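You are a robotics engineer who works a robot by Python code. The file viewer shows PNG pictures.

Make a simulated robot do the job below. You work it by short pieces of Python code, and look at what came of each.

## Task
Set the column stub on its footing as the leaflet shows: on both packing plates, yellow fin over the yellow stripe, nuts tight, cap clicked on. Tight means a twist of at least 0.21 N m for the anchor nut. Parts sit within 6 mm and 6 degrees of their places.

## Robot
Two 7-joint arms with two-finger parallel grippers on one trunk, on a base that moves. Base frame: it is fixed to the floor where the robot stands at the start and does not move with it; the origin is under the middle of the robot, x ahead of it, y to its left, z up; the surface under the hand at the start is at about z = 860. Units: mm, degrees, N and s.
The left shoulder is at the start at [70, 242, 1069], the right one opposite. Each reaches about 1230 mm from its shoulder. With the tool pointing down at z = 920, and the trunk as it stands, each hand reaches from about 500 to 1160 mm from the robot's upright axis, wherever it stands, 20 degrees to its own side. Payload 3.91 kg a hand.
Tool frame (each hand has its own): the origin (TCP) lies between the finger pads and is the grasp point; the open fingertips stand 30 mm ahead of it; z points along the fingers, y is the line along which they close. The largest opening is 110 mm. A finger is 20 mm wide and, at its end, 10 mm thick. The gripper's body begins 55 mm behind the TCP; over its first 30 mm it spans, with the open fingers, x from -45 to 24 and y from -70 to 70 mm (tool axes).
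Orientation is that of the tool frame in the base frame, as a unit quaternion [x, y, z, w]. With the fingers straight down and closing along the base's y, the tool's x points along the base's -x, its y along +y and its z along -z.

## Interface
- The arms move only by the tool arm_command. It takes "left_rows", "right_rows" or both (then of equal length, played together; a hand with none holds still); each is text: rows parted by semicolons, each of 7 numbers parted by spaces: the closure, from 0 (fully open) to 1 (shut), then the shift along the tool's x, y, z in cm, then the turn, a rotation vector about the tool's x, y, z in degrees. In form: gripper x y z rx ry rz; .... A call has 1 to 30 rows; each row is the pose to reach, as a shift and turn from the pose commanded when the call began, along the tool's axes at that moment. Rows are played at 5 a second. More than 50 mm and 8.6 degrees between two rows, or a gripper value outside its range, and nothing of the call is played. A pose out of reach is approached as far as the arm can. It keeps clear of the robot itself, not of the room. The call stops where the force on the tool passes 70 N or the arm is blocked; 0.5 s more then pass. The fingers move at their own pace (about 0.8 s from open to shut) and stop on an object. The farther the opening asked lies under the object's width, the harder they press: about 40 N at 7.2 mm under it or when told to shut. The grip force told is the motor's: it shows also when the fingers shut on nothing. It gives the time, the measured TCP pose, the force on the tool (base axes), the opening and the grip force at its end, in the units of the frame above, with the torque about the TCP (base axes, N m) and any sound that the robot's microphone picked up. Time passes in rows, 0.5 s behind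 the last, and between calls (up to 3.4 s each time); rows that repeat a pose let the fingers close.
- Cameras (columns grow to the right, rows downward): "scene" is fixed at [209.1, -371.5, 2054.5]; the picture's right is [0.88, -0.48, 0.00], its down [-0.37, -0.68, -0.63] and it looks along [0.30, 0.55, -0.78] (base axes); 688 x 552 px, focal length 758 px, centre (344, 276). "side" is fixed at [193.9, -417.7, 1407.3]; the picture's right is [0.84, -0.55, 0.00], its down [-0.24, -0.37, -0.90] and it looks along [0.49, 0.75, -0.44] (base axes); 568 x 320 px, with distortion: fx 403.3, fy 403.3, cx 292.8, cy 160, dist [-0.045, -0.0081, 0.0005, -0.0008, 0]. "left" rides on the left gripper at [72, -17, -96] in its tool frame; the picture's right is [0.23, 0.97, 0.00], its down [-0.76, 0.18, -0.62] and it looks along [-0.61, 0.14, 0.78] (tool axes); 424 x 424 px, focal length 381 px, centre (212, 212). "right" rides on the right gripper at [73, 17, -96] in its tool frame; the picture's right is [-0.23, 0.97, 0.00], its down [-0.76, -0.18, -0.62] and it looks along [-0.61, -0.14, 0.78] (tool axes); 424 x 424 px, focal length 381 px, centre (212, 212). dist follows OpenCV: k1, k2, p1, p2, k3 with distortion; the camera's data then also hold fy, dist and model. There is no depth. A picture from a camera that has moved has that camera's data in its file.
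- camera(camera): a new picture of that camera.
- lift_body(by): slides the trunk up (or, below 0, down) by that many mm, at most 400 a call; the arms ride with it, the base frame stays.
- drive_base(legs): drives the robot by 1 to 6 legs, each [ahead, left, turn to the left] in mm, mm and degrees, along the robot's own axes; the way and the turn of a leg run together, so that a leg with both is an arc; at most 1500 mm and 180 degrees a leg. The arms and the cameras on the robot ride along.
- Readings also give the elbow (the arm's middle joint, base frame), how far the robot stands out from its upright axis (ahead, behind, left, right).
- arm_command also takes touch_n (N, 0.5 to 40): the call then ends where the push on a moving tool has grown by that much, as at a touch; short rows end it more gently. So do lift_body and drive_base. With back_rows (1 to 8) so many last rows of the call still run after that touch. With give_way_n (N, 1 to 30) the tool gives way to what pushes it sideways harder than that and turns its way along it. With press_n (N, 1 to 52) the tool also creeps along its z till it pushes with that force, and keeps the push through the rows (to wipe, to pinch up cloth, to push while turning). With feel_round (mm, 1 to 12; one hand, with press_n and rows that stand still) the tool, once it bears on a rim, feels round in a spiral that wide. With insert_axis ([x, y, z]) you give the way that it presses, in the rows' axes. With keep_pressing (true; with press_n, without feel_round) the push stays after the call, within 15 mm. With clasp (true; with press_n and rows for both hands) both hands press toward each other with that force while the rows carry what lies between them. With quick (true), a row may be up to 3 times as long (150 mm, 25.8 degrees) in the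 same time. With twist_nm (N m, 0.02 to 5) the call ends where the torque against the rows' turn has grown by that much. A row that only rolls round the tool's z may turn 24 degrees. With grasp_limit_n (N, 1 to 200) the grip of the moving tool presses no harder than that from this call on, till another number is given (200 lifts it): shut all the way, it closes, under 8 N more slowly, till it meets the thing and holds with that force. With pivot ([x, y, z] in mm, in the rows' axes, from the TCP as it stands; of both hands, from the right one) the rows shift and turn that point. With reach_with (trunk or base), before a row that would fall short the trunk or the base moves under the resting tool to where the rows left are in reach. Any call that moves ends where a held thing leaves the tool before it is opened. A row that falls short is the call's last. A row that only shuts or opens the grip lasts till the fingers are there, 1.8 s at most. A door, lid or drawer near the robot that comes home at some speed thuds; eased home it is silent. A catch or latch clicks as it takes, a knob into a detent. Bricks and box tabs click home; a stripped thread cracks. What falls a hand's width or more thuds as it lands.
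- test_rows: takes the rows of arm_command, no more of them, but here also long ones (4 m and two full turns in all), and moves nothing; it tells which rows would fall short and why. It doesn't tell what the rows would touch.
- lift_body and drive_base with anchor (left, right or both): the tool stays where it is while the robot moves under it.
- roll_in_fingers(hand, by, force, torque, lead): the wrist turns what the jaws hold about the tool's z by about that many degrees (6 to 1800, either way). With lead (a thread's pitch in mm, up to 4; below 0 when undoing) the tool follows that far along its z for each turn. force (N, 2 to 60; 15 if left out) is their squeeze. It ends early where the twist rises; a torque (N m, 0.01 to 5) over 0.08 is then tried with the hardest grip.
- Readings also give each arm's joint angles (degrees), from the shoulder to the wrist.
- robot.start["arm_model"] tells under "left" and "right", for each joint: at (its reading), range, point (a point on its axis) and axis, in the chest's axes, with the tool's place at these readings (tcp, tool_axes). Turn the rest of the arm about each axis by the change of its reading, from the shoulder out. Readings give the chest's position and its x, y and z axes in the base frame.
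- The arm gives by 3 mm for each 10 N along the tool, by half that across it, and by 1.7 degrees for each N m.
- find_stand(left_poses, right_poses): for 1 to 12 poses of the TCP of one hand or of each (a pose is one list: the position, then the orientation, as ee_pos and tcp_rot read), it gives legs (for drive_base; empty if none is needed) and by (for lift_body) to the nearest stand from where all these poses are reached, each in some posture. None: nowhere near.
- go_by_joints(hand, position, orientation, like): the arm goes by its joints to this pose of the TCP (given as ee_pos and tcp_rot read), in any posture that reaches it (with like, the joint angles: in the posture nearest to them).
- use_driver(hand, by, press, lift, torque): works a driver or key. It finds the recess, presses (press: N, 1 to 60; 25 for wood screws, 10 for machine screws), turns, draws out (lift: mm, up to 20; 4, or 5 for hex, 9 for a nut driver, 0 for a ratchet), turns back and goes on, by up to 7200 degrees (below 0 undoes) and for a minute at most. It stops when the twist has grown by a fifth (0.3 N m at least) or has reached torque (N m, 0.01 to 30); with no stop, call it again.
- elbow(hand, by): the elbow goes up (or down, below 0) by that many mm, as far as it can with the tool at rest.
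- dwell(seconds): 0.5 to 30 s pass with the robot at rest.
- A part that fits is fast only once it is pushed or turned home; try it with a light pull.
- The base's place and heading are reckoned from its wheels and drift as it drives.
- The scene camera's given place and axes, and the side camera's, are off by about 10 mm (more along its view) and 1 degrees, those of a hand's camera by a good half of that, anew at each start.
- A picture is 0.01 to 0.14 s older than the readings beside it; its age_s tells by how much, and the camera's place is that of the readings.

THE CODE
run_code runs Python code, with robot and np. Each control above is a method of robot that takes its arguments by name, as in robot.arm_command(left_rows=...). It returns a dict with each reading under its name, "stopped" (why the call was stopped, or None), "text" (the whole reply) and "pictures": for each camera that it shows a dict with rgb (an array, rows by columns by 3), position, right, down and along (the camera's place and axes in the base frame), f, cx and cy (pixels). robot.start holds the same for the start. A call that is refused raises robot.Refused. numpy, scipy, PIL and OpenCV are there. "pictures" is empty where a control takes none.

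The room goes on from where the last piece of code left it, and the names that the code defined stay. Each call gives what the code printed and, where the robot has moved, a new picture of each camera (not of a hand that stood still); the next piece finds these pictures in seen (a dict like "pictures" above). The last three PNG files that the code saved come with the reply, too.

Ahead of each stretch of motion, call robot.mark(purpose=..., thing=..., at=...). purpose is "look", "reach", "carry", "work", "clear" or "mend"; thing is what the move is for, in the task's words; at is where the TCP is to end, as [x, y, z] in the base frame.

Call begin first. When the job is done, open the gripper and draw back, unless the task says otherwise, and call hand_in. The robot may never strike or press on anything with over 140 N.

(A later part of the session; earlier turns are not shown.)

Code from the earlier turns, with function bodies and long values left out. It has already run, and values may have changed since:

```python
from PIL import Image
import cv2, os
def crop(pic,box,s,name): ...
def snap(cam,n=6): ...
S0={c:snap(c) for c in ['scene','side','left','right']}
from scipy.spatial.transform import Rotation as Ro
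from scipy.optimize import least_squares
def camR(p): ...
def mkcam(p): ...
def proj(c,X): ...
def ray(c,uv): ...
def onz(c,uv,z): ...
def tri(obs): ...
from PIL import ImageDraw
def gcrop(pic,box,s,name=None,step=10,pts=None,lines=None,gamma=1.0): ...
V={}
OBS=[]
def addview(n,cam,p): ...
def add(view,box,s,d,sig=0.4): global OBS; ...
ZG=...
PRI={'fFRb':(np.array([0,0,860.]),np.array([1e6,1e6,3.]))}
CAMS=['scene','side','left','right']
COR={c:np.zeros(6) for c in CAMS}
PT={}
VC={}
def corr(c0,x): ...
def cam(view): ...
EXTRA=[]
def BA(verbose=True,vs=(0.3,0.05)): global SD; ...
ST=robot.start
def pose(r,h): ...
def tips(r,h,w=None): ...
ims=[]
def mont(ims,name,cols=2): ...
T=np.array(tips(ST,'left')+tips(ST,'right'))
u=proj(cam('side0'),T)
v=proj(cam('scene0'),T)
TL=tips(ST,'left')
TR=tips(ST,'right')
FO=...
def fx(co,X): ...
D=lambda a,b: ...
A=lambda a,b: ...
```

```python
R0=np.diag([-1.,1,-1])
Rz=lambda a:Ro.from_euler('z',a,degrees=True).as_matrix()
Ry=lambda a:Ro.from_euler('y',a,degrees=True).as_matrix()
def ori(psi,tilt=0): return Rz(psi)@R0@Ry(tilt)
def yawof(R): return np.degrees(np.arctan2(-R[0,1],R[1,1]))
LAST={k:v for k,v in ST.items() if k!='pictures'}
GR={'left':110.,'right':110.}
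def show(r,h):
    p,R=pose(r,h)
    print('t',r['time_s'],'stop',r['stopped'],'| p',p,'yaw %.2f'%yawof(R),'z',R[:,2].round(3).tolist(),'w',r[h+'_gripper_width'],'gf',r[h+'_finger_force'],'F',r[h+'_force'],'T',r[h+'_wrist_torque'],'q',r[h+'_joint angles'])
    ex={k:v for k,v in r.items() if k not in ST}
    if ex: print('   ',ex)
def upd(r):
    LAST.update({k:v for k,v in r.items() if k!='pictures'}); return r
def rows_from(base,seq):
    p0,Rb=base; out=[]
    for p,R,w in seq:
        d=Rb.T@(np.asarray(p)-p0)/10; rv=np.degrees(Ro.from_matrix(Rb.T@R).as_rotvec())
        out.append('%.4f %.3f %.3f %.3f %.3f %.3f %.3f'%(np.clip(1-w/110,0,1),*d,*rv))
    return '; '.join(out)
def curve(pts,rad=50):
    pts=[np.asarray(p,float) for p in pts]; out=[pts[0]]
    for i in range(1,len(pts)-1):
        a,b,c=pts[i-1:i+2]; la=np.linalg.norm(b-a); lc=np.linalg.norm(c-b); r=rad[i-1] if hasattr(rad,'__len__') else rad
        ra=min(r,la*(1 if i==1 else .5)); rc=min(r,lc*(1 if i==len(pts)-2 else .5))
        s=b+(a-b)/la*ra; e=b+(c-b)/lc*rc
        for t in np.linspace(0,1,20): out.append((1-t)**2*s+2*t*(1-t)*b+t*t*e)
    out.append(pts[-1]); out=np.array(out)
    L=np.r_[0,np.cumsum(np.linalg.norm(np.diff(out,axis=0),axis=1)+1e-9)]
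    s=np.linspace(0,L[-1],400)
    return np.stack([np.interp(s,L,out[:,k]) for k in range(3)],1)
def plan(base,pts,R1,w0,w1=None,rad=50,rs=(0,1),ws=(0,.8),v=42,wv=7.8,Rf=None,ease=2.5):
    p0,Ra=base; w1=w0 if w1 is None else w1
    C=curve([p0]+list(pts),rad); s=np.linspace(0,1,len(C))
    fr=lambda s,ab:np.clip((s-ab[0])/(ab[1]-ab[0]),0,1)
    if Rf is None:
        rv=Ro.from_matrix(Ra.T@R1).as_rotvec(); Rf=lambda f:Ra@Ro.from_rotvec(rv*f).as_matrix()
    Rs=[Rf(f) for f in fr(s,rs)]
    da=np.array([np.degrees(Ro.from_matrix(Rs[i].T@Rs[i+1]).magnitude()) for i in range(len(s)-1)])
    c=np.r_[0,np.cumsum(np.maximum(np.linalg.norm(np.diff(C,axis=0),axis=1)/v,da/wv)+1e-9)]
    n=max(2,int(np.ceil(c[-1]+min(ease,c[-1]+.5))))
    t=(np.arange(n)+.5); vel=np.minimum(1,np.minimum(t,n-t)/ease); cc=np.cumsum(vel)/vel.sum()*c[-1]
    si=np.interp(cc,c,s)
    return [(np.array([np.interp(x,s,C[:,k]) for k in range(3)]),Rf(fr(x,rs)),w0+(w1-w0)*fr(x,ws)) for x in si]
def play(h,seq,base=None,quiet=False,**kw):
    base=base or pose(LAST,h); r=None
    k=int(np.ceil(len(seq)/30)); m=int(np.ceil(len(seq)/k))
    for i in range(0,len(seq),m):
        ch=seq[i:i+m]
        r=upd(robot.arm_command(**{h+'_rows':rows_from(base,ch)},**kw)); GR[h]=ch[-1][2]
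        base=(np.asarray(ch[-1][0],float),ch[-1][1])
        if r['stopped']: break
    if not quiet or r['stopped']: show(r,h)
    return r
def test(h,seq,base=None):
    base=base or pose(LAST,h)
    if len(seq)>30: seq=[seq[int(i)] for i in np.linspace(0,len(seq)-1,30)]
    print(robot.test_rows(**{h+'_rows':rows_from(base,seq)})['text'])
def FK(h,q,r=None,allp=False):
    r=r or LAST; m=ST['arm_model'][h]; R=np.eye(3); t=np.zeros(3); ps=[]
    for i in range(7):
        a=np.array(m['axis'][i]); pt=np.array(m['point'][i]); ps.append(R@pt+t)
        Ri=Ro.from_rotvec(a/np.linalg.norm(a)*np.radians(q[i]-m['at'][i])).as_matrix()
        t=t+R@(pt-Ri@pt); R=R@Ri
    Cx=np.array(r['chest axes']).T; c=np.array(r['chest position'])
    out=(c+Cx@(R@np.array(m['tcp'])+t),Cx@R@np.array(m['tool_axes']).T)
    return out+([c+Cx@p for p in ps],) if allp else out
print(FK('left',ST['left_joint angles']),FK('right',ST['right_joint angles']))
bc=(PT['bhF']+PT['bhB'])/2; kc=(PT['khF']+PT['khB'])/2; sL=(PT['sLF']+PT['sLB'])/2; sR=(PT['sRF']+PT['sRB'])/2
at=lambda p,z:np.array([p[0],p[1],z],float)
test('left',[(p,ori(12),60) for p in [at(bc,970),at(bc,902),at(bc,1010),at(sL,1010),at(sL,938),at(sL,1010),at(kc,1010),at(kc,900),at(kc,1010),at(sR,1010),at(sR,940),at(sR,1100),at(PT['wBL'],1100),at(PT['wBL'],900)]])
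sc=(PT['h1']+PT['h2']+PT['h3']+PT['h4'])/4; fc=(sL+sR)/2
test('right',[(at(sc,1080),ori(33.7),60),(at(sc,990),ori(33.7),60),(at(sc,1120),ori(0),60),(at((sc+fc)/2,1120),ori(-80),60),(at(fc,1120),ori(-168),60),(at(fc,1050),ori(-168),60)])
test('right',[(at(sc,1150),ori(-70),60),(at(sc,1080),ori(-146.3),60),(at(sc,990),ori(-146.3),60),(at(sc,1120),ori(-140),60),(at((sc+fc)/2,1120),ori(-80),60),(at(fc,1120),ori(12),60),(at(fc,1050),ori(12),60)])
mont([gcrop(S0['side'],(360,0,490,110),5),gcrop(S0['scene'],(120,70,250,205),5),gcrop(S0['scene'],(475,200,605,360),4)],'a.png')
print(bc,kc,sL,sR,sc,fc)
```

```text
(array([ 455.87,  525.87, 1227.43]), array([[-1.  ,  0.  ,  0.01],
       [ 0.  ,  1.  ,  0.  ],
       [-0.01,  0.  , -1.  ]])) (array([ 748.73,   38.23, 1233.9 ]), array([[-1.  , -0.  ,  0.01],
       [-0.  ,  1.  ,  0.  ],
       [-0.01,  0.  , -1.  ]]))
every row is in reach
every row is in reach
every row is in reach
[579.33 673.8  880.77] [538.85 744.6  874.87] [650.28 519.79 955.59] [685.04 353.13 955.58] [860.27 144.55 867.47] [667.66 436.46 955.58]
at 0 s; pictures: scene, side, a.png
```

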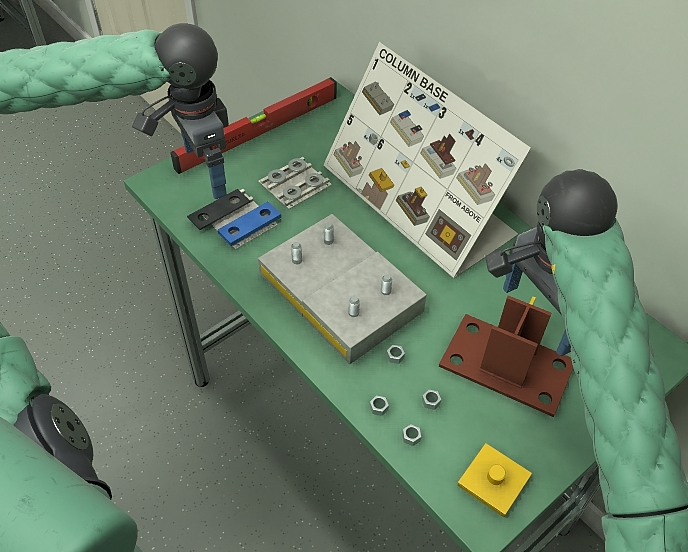

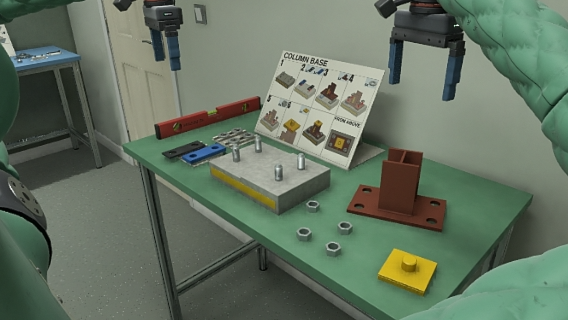

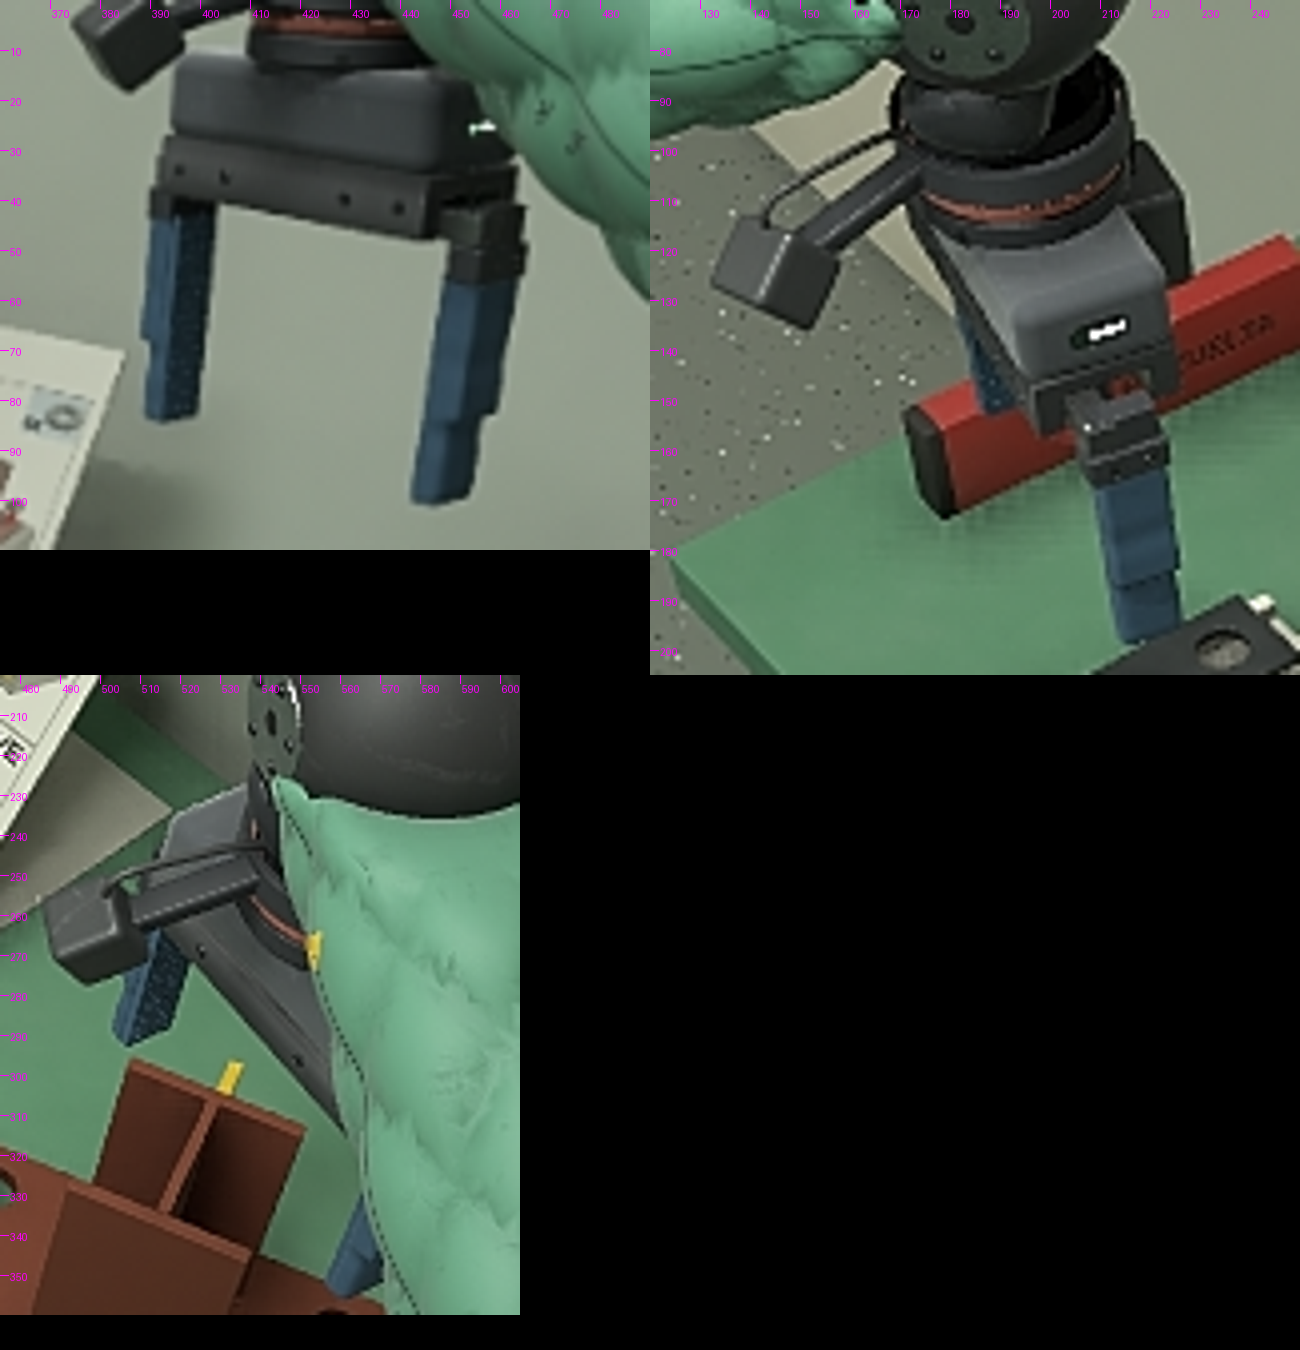

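```python
robot.mark(purpose='reach',thing='blue packing plate',at=at(bc,902).tolist())
seq=plan(pose(LAST,'left'),[at(bc,1030),at(bc,975)],ori(12),110,66,rad=55,rs=(0,.8))
print(len(seq))
r=play('left',seq); print(r['text'])
def look(h,name,n=4):
    p=snap(h,n); p['pose']=pose(LAST,h) if h in('left','right') else None; p['L']=dict(LAST); addview(name,h,p); return p
p=look('left','left1')
pp,R=pose(LAST,'left'); c=V['left1'][1]; print(R.T@(c['C']-pp)); print((R.T@c['R']).round(4).tolist())
gcrop(p,(0,0,424,340),3,'a.png',step=20,pts=proj(cam('left1'),np.array([PT[n] for n in PT if n[0] in 'bkwfs'])))
```

```text
11
t 3.4 stop None | p [578.9 671.5 976.7] yaw 11.71 z [-0.002, 0.004, -1.0] w 67.0 gf 0.1 F [-0.6, 0.6, 0.5] T [0.03, 0.0, 0.06] q [11.1, 104.9, -11.2, 109.2, 103.4, -85.2, 27.5]
    {"left joints allow a turn about the tool's z of": [200.0, -170.0]}
time_s: 3.4
left_ee_pos: [578.9, 671.5, 976.7]
left_tcp_rot: [-0.102, 0.995, 0.002, -0.001]
left_force: [-0.6, 0.6, 0.5]
left_wrist_torque: [0.03, 0.0, 0.06]
left_gripper_width: 67.0
left_finger_force: 0.1
left_joint angles: [11.1, 104.9, -11.2, 109.2, 103.4, -85.2, 27.5]
left_elbow: [78.8, 767.0, 1203.7]
right_ee_pos: [758.2, 41.5, 1227.6]
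right_tcp_rot: [0.0, 1.0, -0.001, 0.0]
right_force: [-0.2, 0.0, 0.6]
right_wrist_torque: [0.0, -0.01, 0.02]
right_gripper_width: 110.0
right_finger_force: 0.2
right_joint angles: [103.2, 18.3, -69.0, 85.7, -78.5, 115.3, -107.7]
right_elbow: [576.9, -379.3, 1202.9]
left joints allow a turn about the tool's z of: [200.0, -170.0]
trunk travel left (down, up): [-514.0, 426.0]
robot x, y, heading: [-0.9, 0.6, 0.0]
stands out: [816.0, 270.0, 857.0, 467.0]
chest position: [7.8, 5.0, 1068.2]
chest axes: [[1.0, -0.0001, -0.008], [0.0, 1.0, -0.0042], [0.008, 0.0042, 1.0]]
[ 73.35 -15.27 -96.05]
[[0.2286, -0.7609, -0.6073], [0.9735, 0.1794, 0.1417], [0.0011, -0.6236, 0.7818]]
at 3 s; pictures: scene, left, side, a.png
```

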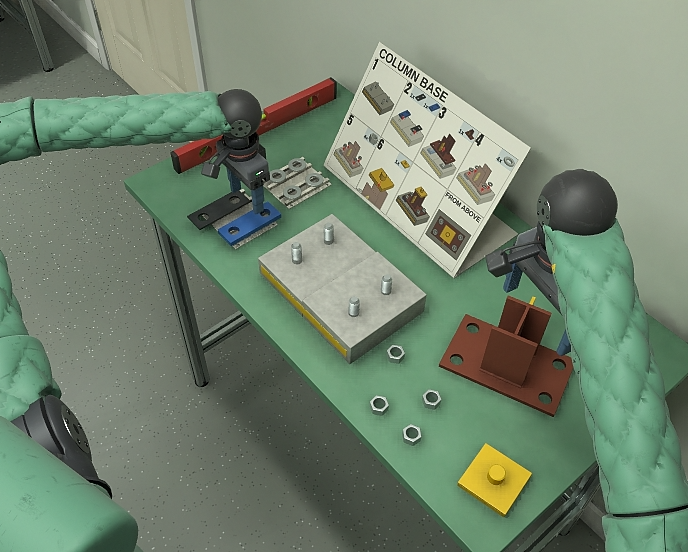

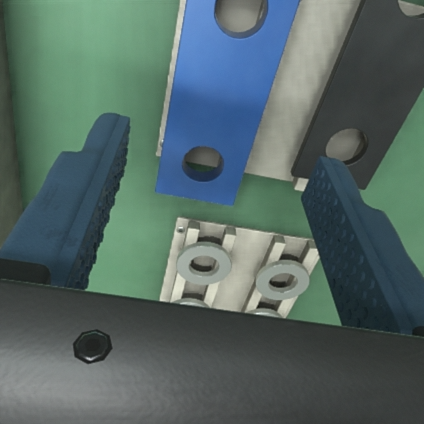

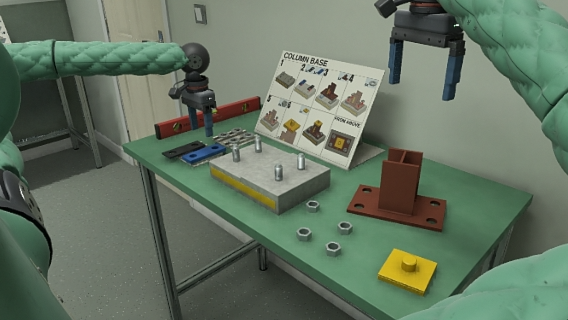

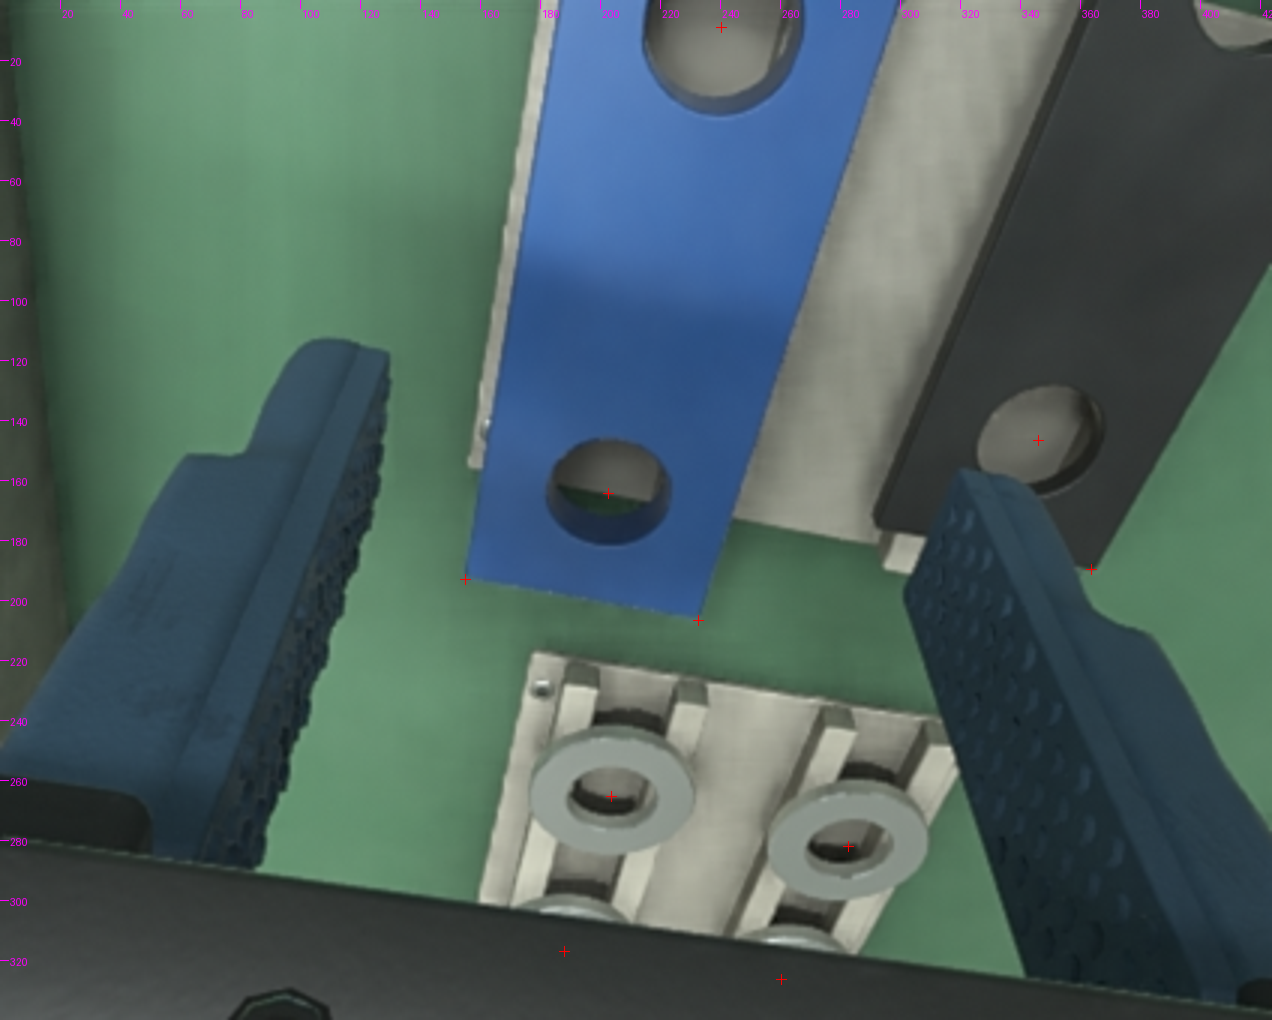

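```python
print(r['pictures'].keys())
for p_ in ([r['pictures']['left']] if 'left' in r['pictures'] else [])+[V['left1'][2],seen['left'],snap('left',1),snap('left',1)]:
    print(p_['position'],p_['right'].tolist(),p_['along'].tolist())
print(S0['left']['position'],ST['pictures']['left']['position'])
p_=snap('right',1);print(p_['position'],p_['right'].tolist(),p_['along'].tolist(),S0['right']['position'],S0['right']['right'].tolist(),S0['right']['along'].tolist())
p=look('left','left1',6)
gcrop(p,(140,110,380,320),5.5,'a.png',step=20,pts=proj(cam('left1'),np.array([PT[n] for n in PT if n[0] in 'bkwfs'])),gamma=.7)
s1=look('scene','scene1');s2=look('side','side1')
T=np.array(tips(LAST,'left'))
mont([gcrop(s1,(195,130,285,225),7,pts=proj(cam('scene1'),T),gamma=.7),gcrop(s2,(160,60,240,150),7,pts=proj(cam('side1'),T),gamma=.7)],'b.png')
```

```text
dict_keys([])
[ 510.4  641.3 1072.8] [-0.4214, 0.9069, 0.0033] [0.564, 0.2649, -0.7821]
[ 510.4  641.3 1072.8] [-0.4214, 0.9069, 0.0033] [0.564, 0.2649, -0.7821]
[ 510.4  641.3 1072.8] [-0.4214, 0.9069, 0.0033] [0.564, 0.2649, -0.7821]
[ 510.4  641.3 1072.8] [-0.4214, 0.9069, 0.0033] [0.564, 0.2649, -0.7821]
[ 391.5  514.  1318.1] [ 391.5  514.  1318.1]
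[ 684.6   57.2 1323. ] [0.2271, 0.9738, -0.0031] [0.6058, -0.1438, -0.7826] [ 684.5   57.2 1322.7] [0.2271, 0.9738, -0.002] [0.6064, -0.143, -0.7822]
at 3 s; pictures: a.png, b.png
```

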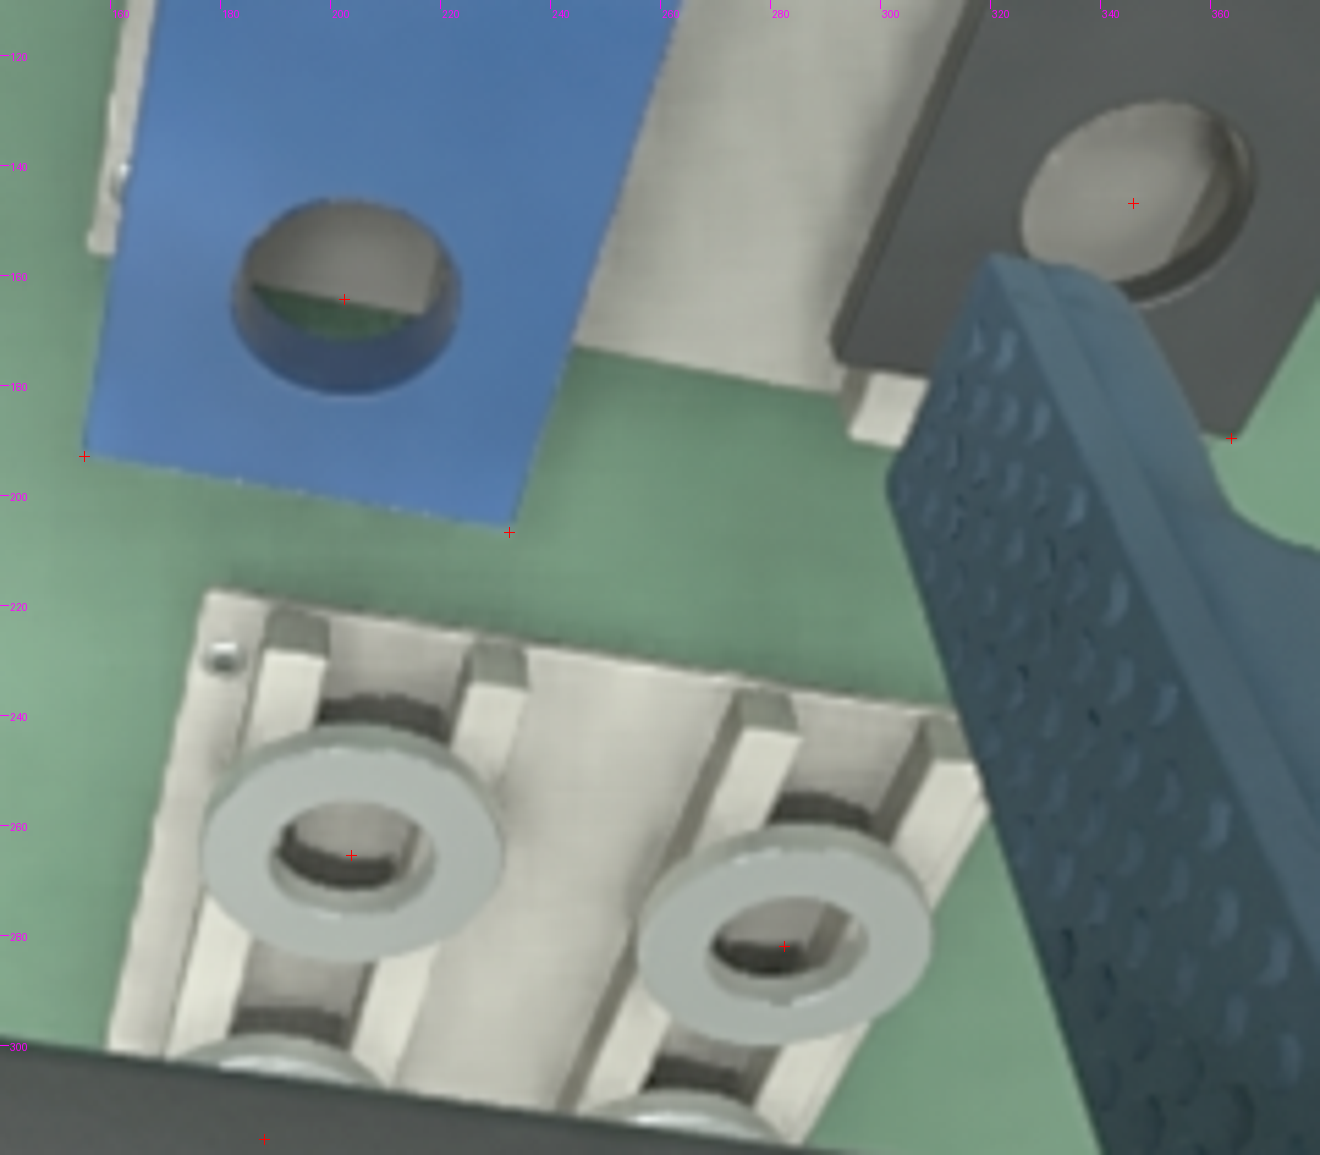

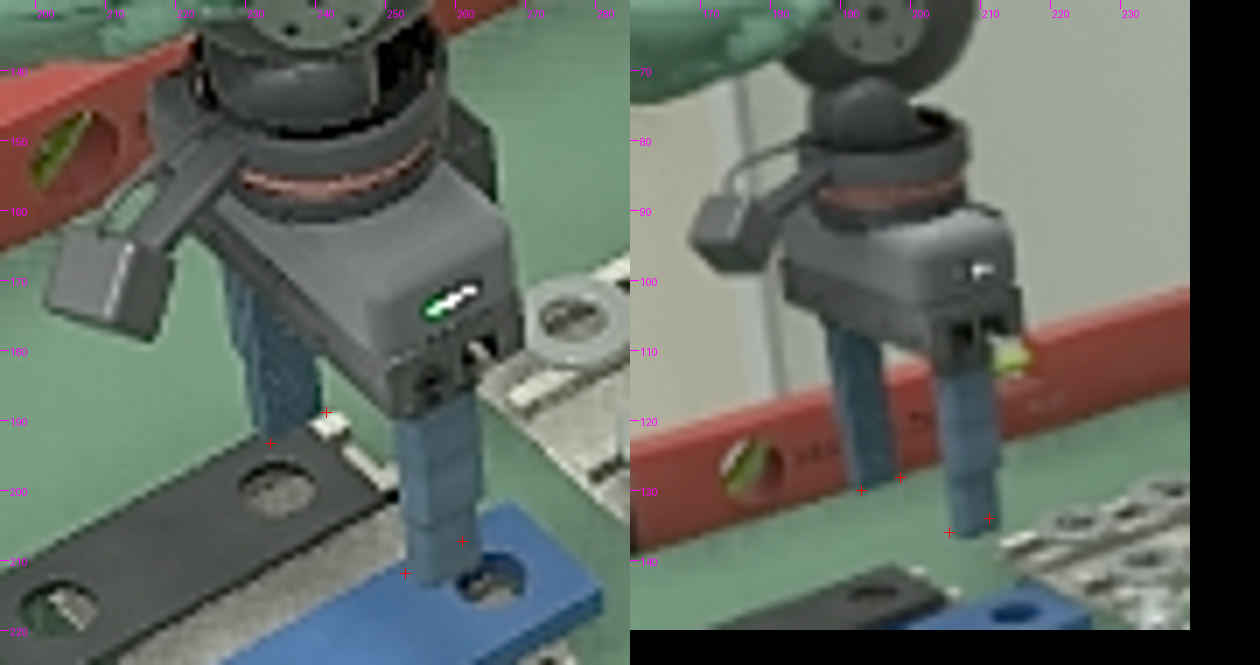

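```python
from scipy.ndimage import map_coordinates, gaussian_filter
def circ(c3,r,n=72,a0=0,a1=360):
    a=np.radians(np.linspace(a0,a1,n)); return np.asarray(c3)+r*np.stack([np.cos(a),np.sin(a),0*a],1)
def samp(img,uv): return np.stack([map_coordinates(img[...,k],[uv[...,1]-.5,uv[...,0]-.5],order=3,mode='nearest') for k in range(3)],-1)
def ortho(view,c3,half,s=10,yaw=0,c=None,gamma=.8,circles=(),polys=()):
    # top view at plane z: picture right = -y', up = +x'
    c=c or cam(view); hx,hy=(half,half) if np.isscalar(half) else half
    n,m=int(2*hx*s),int(2*hy*s)
    a=hx-(np.arange(n)+.5)/s; b=hy-(np.arange(m)+.5)/s
    Rr=Rz(yaw); X=np.asarray(c3)+a[:,None,None]*Rr[:,0]+b[None,:,None]*Rr[:,1]
    uv=proj(c,X).astype(np.float32)-.5
    im=cv2.remap(V[view][2]['rgbf'].astype(np.float32),uv[...,0],uv[...,1],cv2.INTER_CUBIC)
    im=Image.fromarray((255*np.clip(im/255,0,1)**gamma).astype(np.uint8)); d=ImageDraw.Draw(im)
    def to(P_):
        q=(np.asarray(P_)-c3)@Rr; return [((hy-y)*s,(hx-x)*s) for x,y,_ in q]
    for cc,rr in circles:
        for x,y in to(circ(cc,rr,49)): d.ellipse([x-1,y-1,x+1,y+1],fill=(255,0,0))
    for P_ in polys: d.line(to(P_),fill=(255,0,0))
    d.line([m/2-6,n/2,m/2+6,n/2],fill=(255,0,255)); d.line([m/2,n/2-6,m/2,n/2+6],fill=(255,0,255))
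    return im
def fitcirc(view,c3,r,w=1.2,arcs=((0,360),),fixr=False,c=None,it=3):
    c=c or cam(view); img=V[view][2]['rgbf']; c3=np.array(c3,float)
    a=np.radians(np.concatenate([np.arange(a0,a1,5) for a0,a1 in arcs])); dv=np.stack([np.cos(a),np.sin(a),0*a],1)
    for k in range(it):
        t=np.linspace(-w,w,41); X=c3+(r+t)[None,:,None]*dv[:,None,:]
        uv=proj(c,X); ok=((uv>1)&(uv<np.array(img.shape[1::-1])-1)).all((1,2))
        g=np.linalg.norm(np.gradient(samp(img,uv),axis=1),axis=2); j=g.argmax(1); ok&=(j>0)&(j<40)
        E=X[np.arange(len(a)),j][ok,:2]
        s=least_squares(lambda x:np.linalg.norm(E-x[:2],axis=1)-(r if fixr else x[2]),[c3[0],c3[1],r],loss='cauchy',f_scale=.15)
        c3[:2]=s.x[:2]; r=r if fixr else s.x[2]
    return c3,r,np.median(abs(s.fun)),ok.sum()
def addc(view,n,r,sig=.3,**k):
    c3,r,e,m=fitcirc(view,PT[n],r,**k); print(view,n,c3,'d',c3-PT[n],'r %.2f e %.2f n %d'%(r,e,m)); add(view,(0,0),1,{n:proj(cam(view),c3)},sig)
for v in('left0','left1'):
    for n in('bhF','bhB','khB'): addc(v,n,12)
addc('left0','khF',12)
for n in('wFR','wFL'): addc('left1',n,20,arcs=((-70,100),))
add('left1',(140,110),5.5,dict(bBR=(84,455),bBL=(511,527),kBL=(1235,439),tFR=(205,589),kBR=(846,366)))
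ZG[1].append('kBR')
BA(vs=(.7,.12))
for n in ['bhF','bhB','khF','khB','wFR','wFL','sLF','sLB','sRF','sRB','tFR','fFL','fFR']: print(n,PT[n],SD[n])
mont([ortho('left1',PT['wFR'],30,10,12,circles=[(PT['wFR'],20),(PT['wFR'],11)]),ortho('left1',PT['bhB'],30,10,12,circles=[(PT['bhB'],12)]),ortho('left0',PT['sLF'],30,10,12,circles=[(PT['sLF'],6),(PT['sLF'],10)]),ortho('left1',PT['khB'],30,10,12,circles=[(PT['khB'],12)],gamma=.5)],'a.png')
```

```text
left0 bhF [540.62 665.71 880.77] d [0.54 0.21 0.  ] r 11.52 e 0.17 n 71
left0 bhB [618.94 682.06 880.77] d [ 0.35 -0.04  0.  ] r 11.51 e 0.12 n 71
left0 khB [578.43 752.97 874.87] d [0.35 0.22 0.  ] r 11.58 e 0.12 n 65
left1 bhF [540.21 665.79 880.77] d [0.13 0.28 0.  ] r 11.85 e 0.06 n 42
left1 bhB [618.62 682.36 880.77] d [0.03 0.25 0.  ] r 11.77 e 0.11 n 72
left1 khB [578.22 753.38 874.87] d [0.13 0.63 0.  ] r 11.72 e 0.12 n 70
left0 khF [499.81 736.57 874.87] d [0.19 0.12 0.  ] r 11.67 e 0.12 n 66
left1 wFR [700.75 719.29 872.72] d [0.49 0.25 0.  ] r 20.28 e 0.13 n 34
left1 wFL [692.91 781.2  872.72] d [0.59 0.52 0.  ] r 20.39 e 0.09 n 33
cost 37.230674216818954 n 210
scene [ 5.73 -4.25 12.6   0.07  0.58 -0.79] [3.13 2.94 2.09 0.13 0.13 0.11]
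side [-3.23 -2.7   7.93 -0.61  0.01  0.75] [2.25 2.21 1.85 0.14 0.13 0.11]
left [-4.82 -0.98  7.61  0.42  0.16  0.41] [0.61 0.58 0.54 0.21 0.2  0.14]
right [2.17 3.2  2.24 0.1  0.35 0.2 ] [0.73 0.63 0.58 0.21 0.24 0.16]
left0 [-0.15 -0.17 -0.13  0.04  0.04  0.05]
right0 [-0.09 -0.39 -0.34  0.06  0.01 -0.  ]
left1 [-0.07 -0.01  0.12  0.02 -0.02 -0.03]
bhF [540.27 665.51 881.07] [0.75 0.81 1.1 ]
bhB [618.54 682.06 881.06] [0.87 0.9  1.1 ]
khF [499.57 736.23 875.35] [0.89 1.28 1.62]
khB [578.07 752.72 875.35] [0.95 1.31 1.62]
wFR [699.9  718.73 873.58] [1.2  1.16 1.4 ]
wFL [691.95 780.25 873.58] [1.23 1.42 1.41]
sLF [610.83 511.57 955.77] [0.79 0.77 0.97]
sLB [689.18 527.79 955.78] [0.92 0.88 0.98]
sRF [645.59 344.31 955.76] [0.96 1.11 0.98]
sRB [724.06 361.84 955.78] [1.05 1.17 0.98]
tFR [676.39 687.92 860.02] [1.25 1.09 1.53]
fFL [546.01 553.7  906.96] [0.8  0.83 1.23]
fFR [604.58 281.14 911.93] [0.98 1.08 1.03]
at 3 s; pictures: a.png
```

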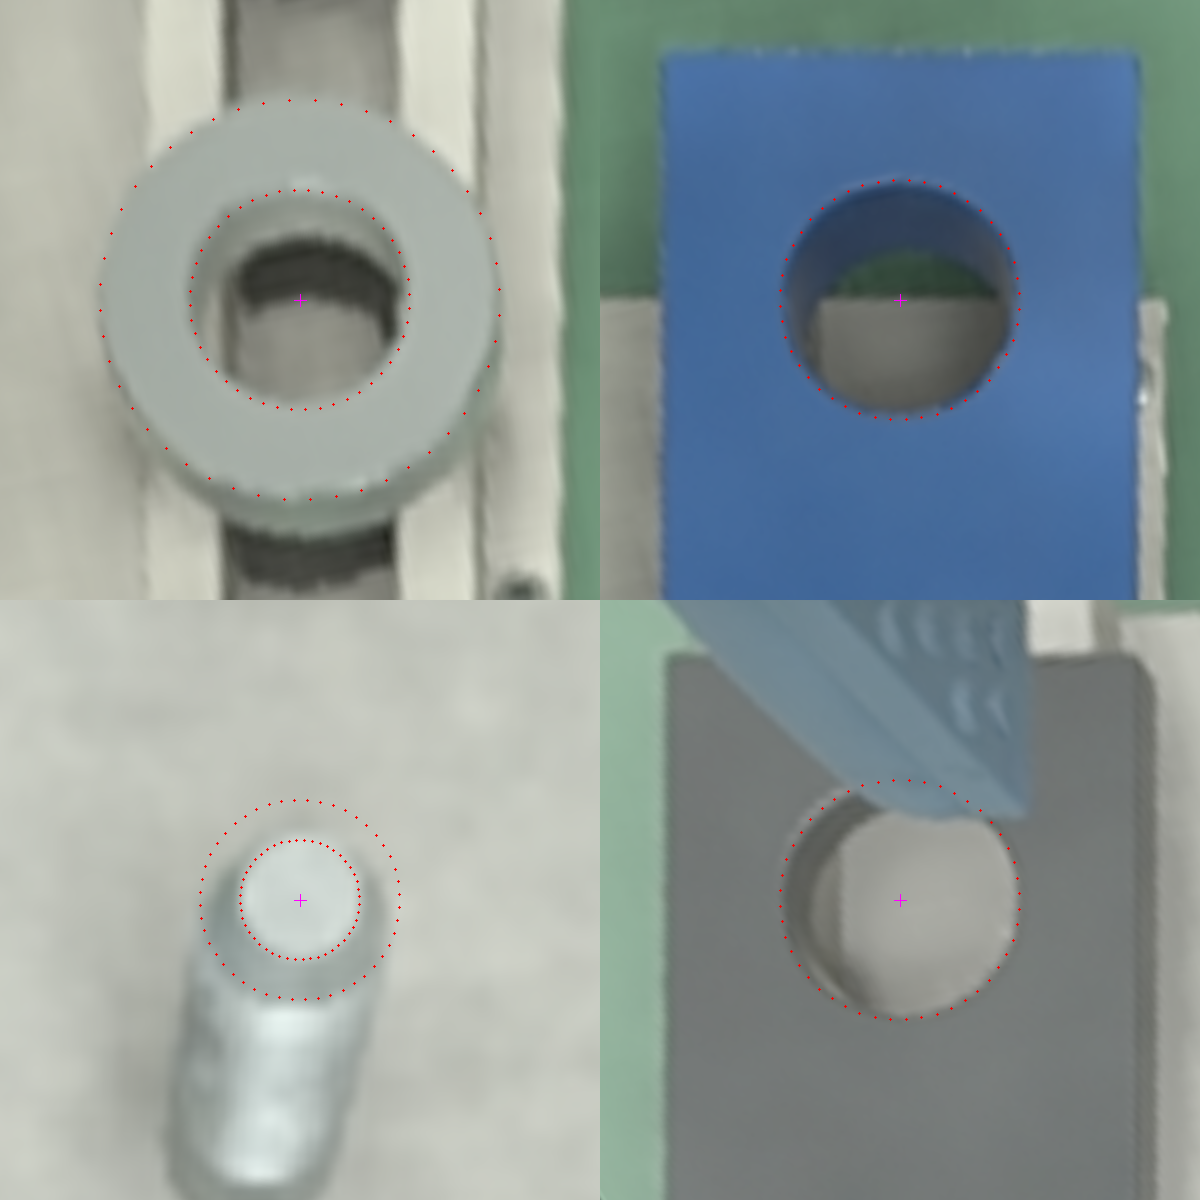

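```python
def ortn(M):
    u,s,vt=np.linalg.svd(np.array(M,float)); return u@vt
MNT={'left':(np.array([72.5,-16.7,-96.]),ortn([[0.2272,-0.7618,-0.6066],[0.9738,0.1778,0.1415],[0,-0.6229,0.7823]])),
     'right':(np.array([72.8,16.7,-96.]),ortn([[-0.2272,-0.7618,-0.6066],[0.9738,-0.1778,-0.1415],[0,-0.6229,0.7823]]))}
def campose(view,useVC=True):
    h=V[view][0]; c=V[view][1]
    if useVC and view in VC: c=corr(c,VC[view])
    R=c['R']@MNT[h][1].T; return c['C']-R@MNT[h][0],R
def avgpose(a,b): return (a[0]+b[0])/2,ortn(a[1]+b[1])
def pp_(t,P_): print(t,P_[0],'yaw %.2f'%yawof(P_[1]),P_[1][:,2].round(4).tolist())
pp_('cam',campose('left1'));pp_('read',pose(LAST,'left'))
bc=(PT['bhF']+PT['bhB'])/2
base=avgpose(campose('left1'),pose(LAST,'left'))
g=at(bc,902)
seq=plan(base,[g],ori(12),66,v=25)+[(g,ori(12),66),(g,ori(12),0)]
r=play('left',seq,base)
p=look('left','left2');pp_('cam',campose('left2'))
```

```text
cam [577.93 672.67 976.69] yaw 11.80 [-0.0012, 0.0024, -1.0]
read [578.9 671.5 976.7] yaw 11.71 [-0.0024, 0.0038, -1.0]
t 6.0 stop None | p [579.4 675.  901.7] yaw 11.93 z [0.0, -0.004, -1.0] w 47.9 gf 40.0 F [-1.9, 0.1, 1.9] T [0.03, 0.06, 0.03] q [9.7, 102.5, -16.1, 109.9, 99.4, -79.6, 28.2]
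    {'left_mean force': [-0.4, -0.11, 0.73], 'right_mean force': [-0.06, 0.06, 0.02], "left joints allow a turn about the tool's z of": [200.0, -180.0]}
cam [579.8  675.45 902.86] yaw 11.99 [0.0016, -0.0047, -1.0]
at 6 s; pictures: scene, left, side
```

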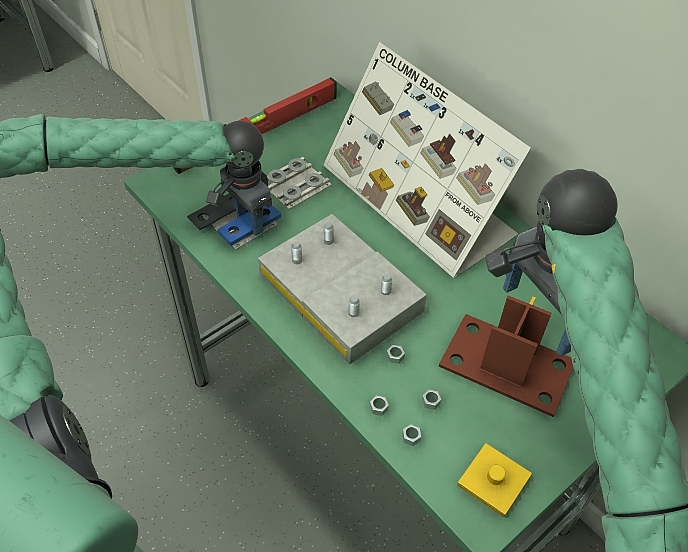

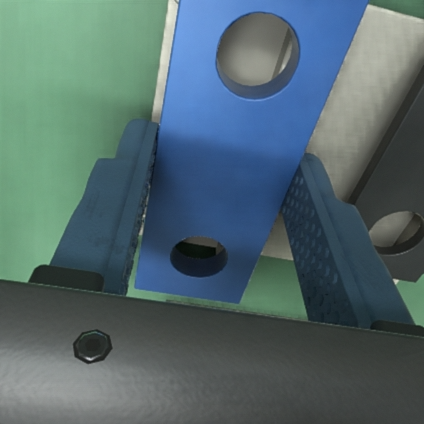

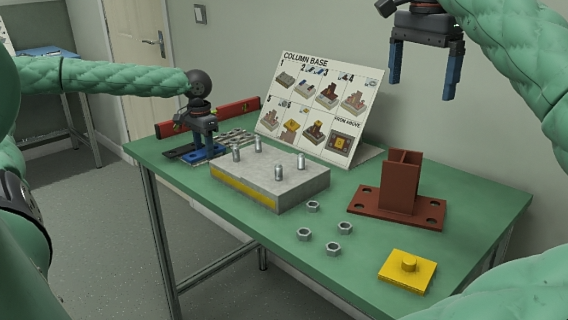

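```python
def cur(view): 
    return avgpose(campose(view),V[view][2]['pose'])
cp=campose('left2')
H=[]
for n in('bhF','bhB'):
    c3,rr,e,m=fitcirc('left2',PT[n]+[0,1.2,0],11.8,w=2); c3,rr,e,m=fitcirc('left2',c3,rr,w=.8); H.append(c3); print(n,c3,rr,e,m,cp[1].T@(c3-cp[0]))
print(np.linalg.norm(H[0]-H[1]))
HT=[cp[1].T@(h-cp[0]) for h in H]
sL=(PT['sLF']+PT['sLB'])/2
off=ori(12)@np.mean(HT,0)
tg=at(sL-off,998)
robot.mark(purpose='carry',thing='blue packing plate',at=at(tg,939.5).tolist())
base=cur('left2')
seq=plan(base,[at(base[0],1020),at(tg,1020),tg],ori(12),0,rad=[70,22],v=36)
r=play('left',seq,base)
p=look('left','left3');pp_('cam',campose('left3'));print(tg)
gcrop(p,(100,0,360,310),4,'a.png',step=20,lines=[proj(cam('left3'),circ(PT[n],6)) for n in('sLF','sLB')])
```

```text
bhF [541.6  667.18 881.07] 11.948108858321282 0.037540475846896904 72 [39.1  -0.05 21.77]
bhB [620.77 683.94 881.06] 11.805124551899594 0.08592061266382967 72 [-41.82  -0.11  21.83]
80.91715973087
t 8.6 stop None | p [648.9 519.2 996.8] yaw 11.93 z [0.002, -0.002, -1.0] w 47.9 gf 39.5 F [-0.2, 0.1, -4.6] T [-0.01, 0.05, 0.03] q [-19.4, 118.2, 16.3, 112.3, 112.6, -75.1, 40.3]
    {"left joints allow a turn about the tool's z of": [210.0, -150.0]}
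cam [647.49 518.64 997.52] yaw 11.94 [0.0022, -0.001, -1.0]
[648.66 519.48 998.  ]
at 9 s; pictures: scene, left, side, a.png
```

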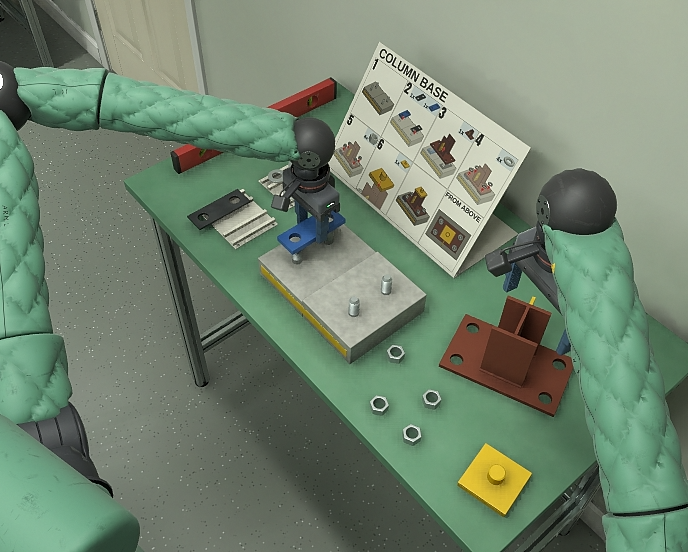

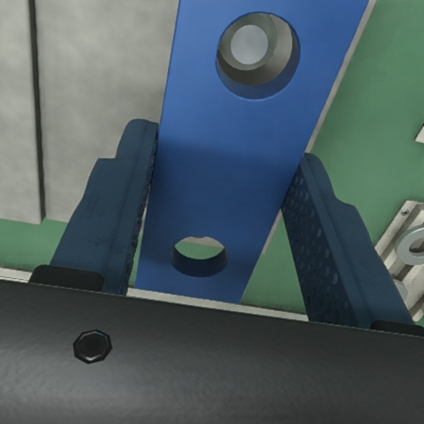

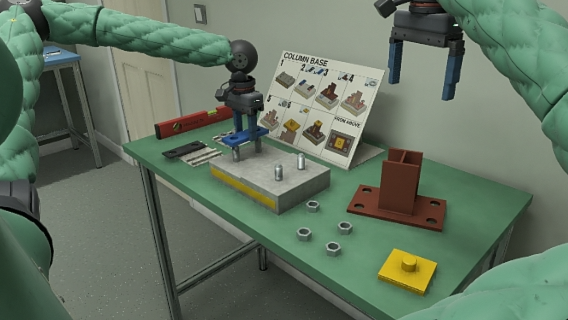

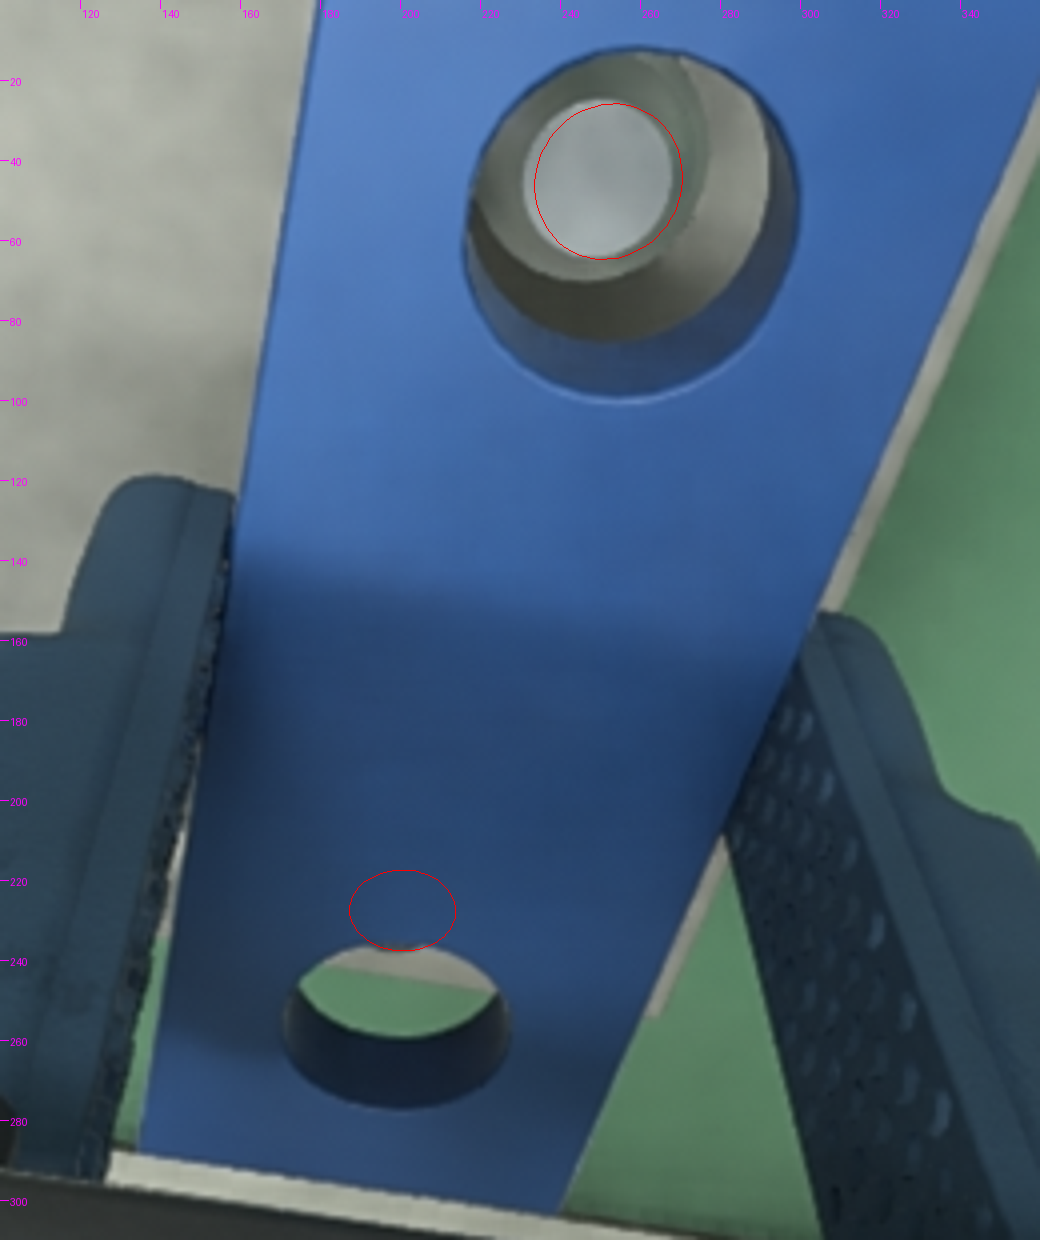

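```python
c3,rr,e,m=fitcirc('left3',PT['sLF'],6,w=1.3); print(c3,rr,e,m)
add('left3',(0,0),1,{'sLF':proj(cam('left3'),c3)},.4)
cp=campose('left3'); hF=cp[0]+cp[1]@HT[0]; d=c3-hF; d[2]=0; print(hF,d)
base=cur('left3')
g=at(base[0]+d,934)
seq=plan(base,[at(g,990),g],ori(12),0,v=8,rad=4,ease=1)
r=play('left',seq,base,touch_n=8)
p=look('left','left4');pp_('cam',campose('left4'))
```

```text
[611.01 510.64 955.77] 6.045828314365274 0.0037378445191098564 72
[609.3  510.48 975.67] [1.71 0.16 0.  ]
t 11.9 stop stopped in row 9 (left hand): the force on the tool changed by as much as was asked; the commanded pose now lies on the row's line, as far along as the tool got | p [650.1 519.  940.6] yaw 11.82 z [0.002, 0.0, -1.0] w 47.9 gf 39.7 F [0.9, 0.0, -4.1] T [-0.05, -0.07, -0.01] q [-23.9, 117.7, 15.2, 113.2, 109.4, -70.3, 41.3]
    {"left joints allow a turn about the tool's z of": [210.0, -150.0], 'stopped in row 9 (left hand)': "the force on the tool changed by as much as was asked; the commanded pose now lies on the row's line, as far along as the tool got"}
cam [651.2  520.4  939.84] yaw 11.95 [0.0003, 0.0006, -1.0]
at 12 s; pictures: scene, left, side
```

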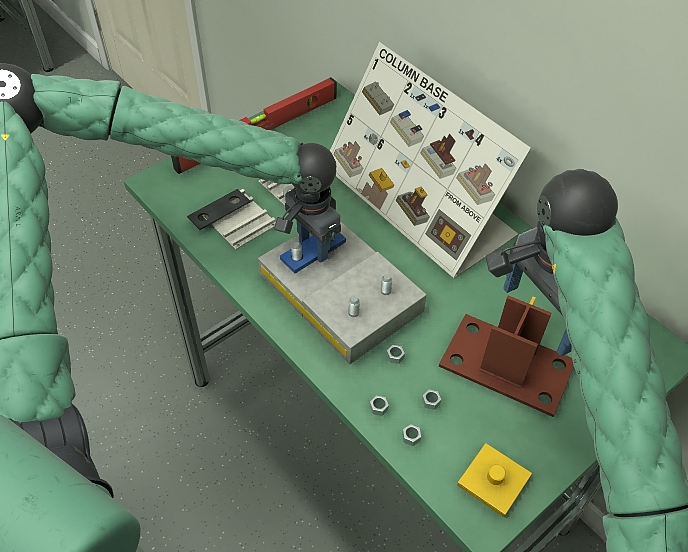

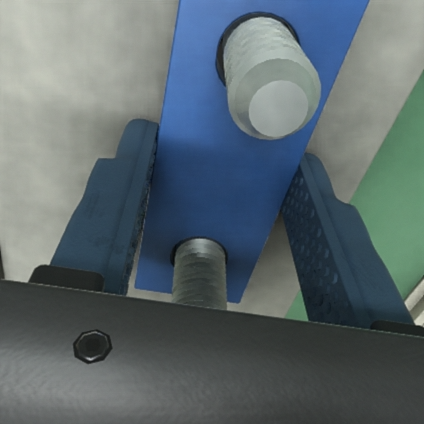

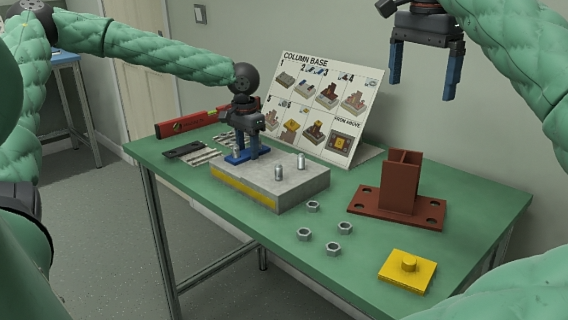

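```python
c3,rr,e,m=fitcirc('left4',PT['sLF'],6,w=1.8); c3,rr,e,m=fitcirc('left4',c3,rr,w=.6); print(c3,rr,e,m)
add('left4',(0,0),1,{'sLF':proj(cam('left4'),c3)},.6)
for dz in(4,5,6,7): print(dz,fitcirc('left4',c3-[0,0,dz],9.7,w=1.2))
kc=(PT['khF']+PT['khB'])/2
base=cur('left4')
robot.mark(purpose='clear',thing='blue packing plate',at=at(base[0],1000).tolist())
r=play('left',[(base[0],base[1],66)],base)
robot.mark(purpose='reach',thing='black packing plate',at=at(kc,900).tolist())
seq=plan(base,[at(base[0],1035),at(kc,1010),at(kc,925)],ori(12),66,rad=[40,60],v=40)
r=play('left',seq,base)
p=look('left','left5');pp_('cam',campose('left5'));print(kc)
for n in('khF','khB'): addc('left5',n,11.8,w=2)
```

```text
[612.02 512.21 955.77] 5.991905468115918 0.02632941495491581 72
4 (array([611.23, 511.31, 951.77]), np.float64(9.734056125052621), np.float64(0.1271929144322126), np.int64(67))
5 (array([611.55, 511.67, 950.77]), np.float64(9.8515516497461), np.float64(0.07354809414816099), np.int64(64))
6 (array([611.82, 511.99, 949.77]), np.float64(9.973714257819926), np.float64(0.06642393262481772), np.int64(64))
7 (array([612.11, 512.32, 948.77]), np.float64(10.09891562882241), np.float64(0.07729217669394117), np.int64(64))
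t 12.6 stop None | p [649.6 519.  939.6] yaw 11.82 z [0.0, 0.0, -1.0] w 65.6 gf 0.0 F [-0.5, 0.1, 0.3] T [0.0, -0.01, 0.02] q [-23.9, 117.7, 15.2, 113.2, 109.4, -70.3, 41.3]
    {'left_mean force': [0.36, -0.15, -0.59], 'right_mean force': [0.03, 0.22, -0.35], "left joints allow a turn about the tool's z of": [210.0, -150.0]}
t 16.3 stop None | p [539.  743.8 925.6] yaw 12.52 z [-0.006, 0.001, -1.0] w 65.6 gf 0.0 F [0.4, -0.9, 0.2] T [0.01, -0.01, 0.0] q [23.1, 108.3, -32.0, 107.0, 103.7, -77.9, 19.5]
    {"left joints allow a turn about the tool's z of": [190.0, -190.0]}
cam [537.36 743.93 924.02] yaw 12.48 [-0.0075, 0.0006, -1.0]
[538.82 744.48 875.35]
left5 khF [500.17 735.03 875.35] d [ 0.6 -1.2  0. ] r 11.69 e 0.17 n 55
left5 khB [577.37 751.55 875.35] d [-0.7  -1.17  0.  ] r 11.62 e 0.10 n 69
at 16 s; pictures: scene, left, side
```

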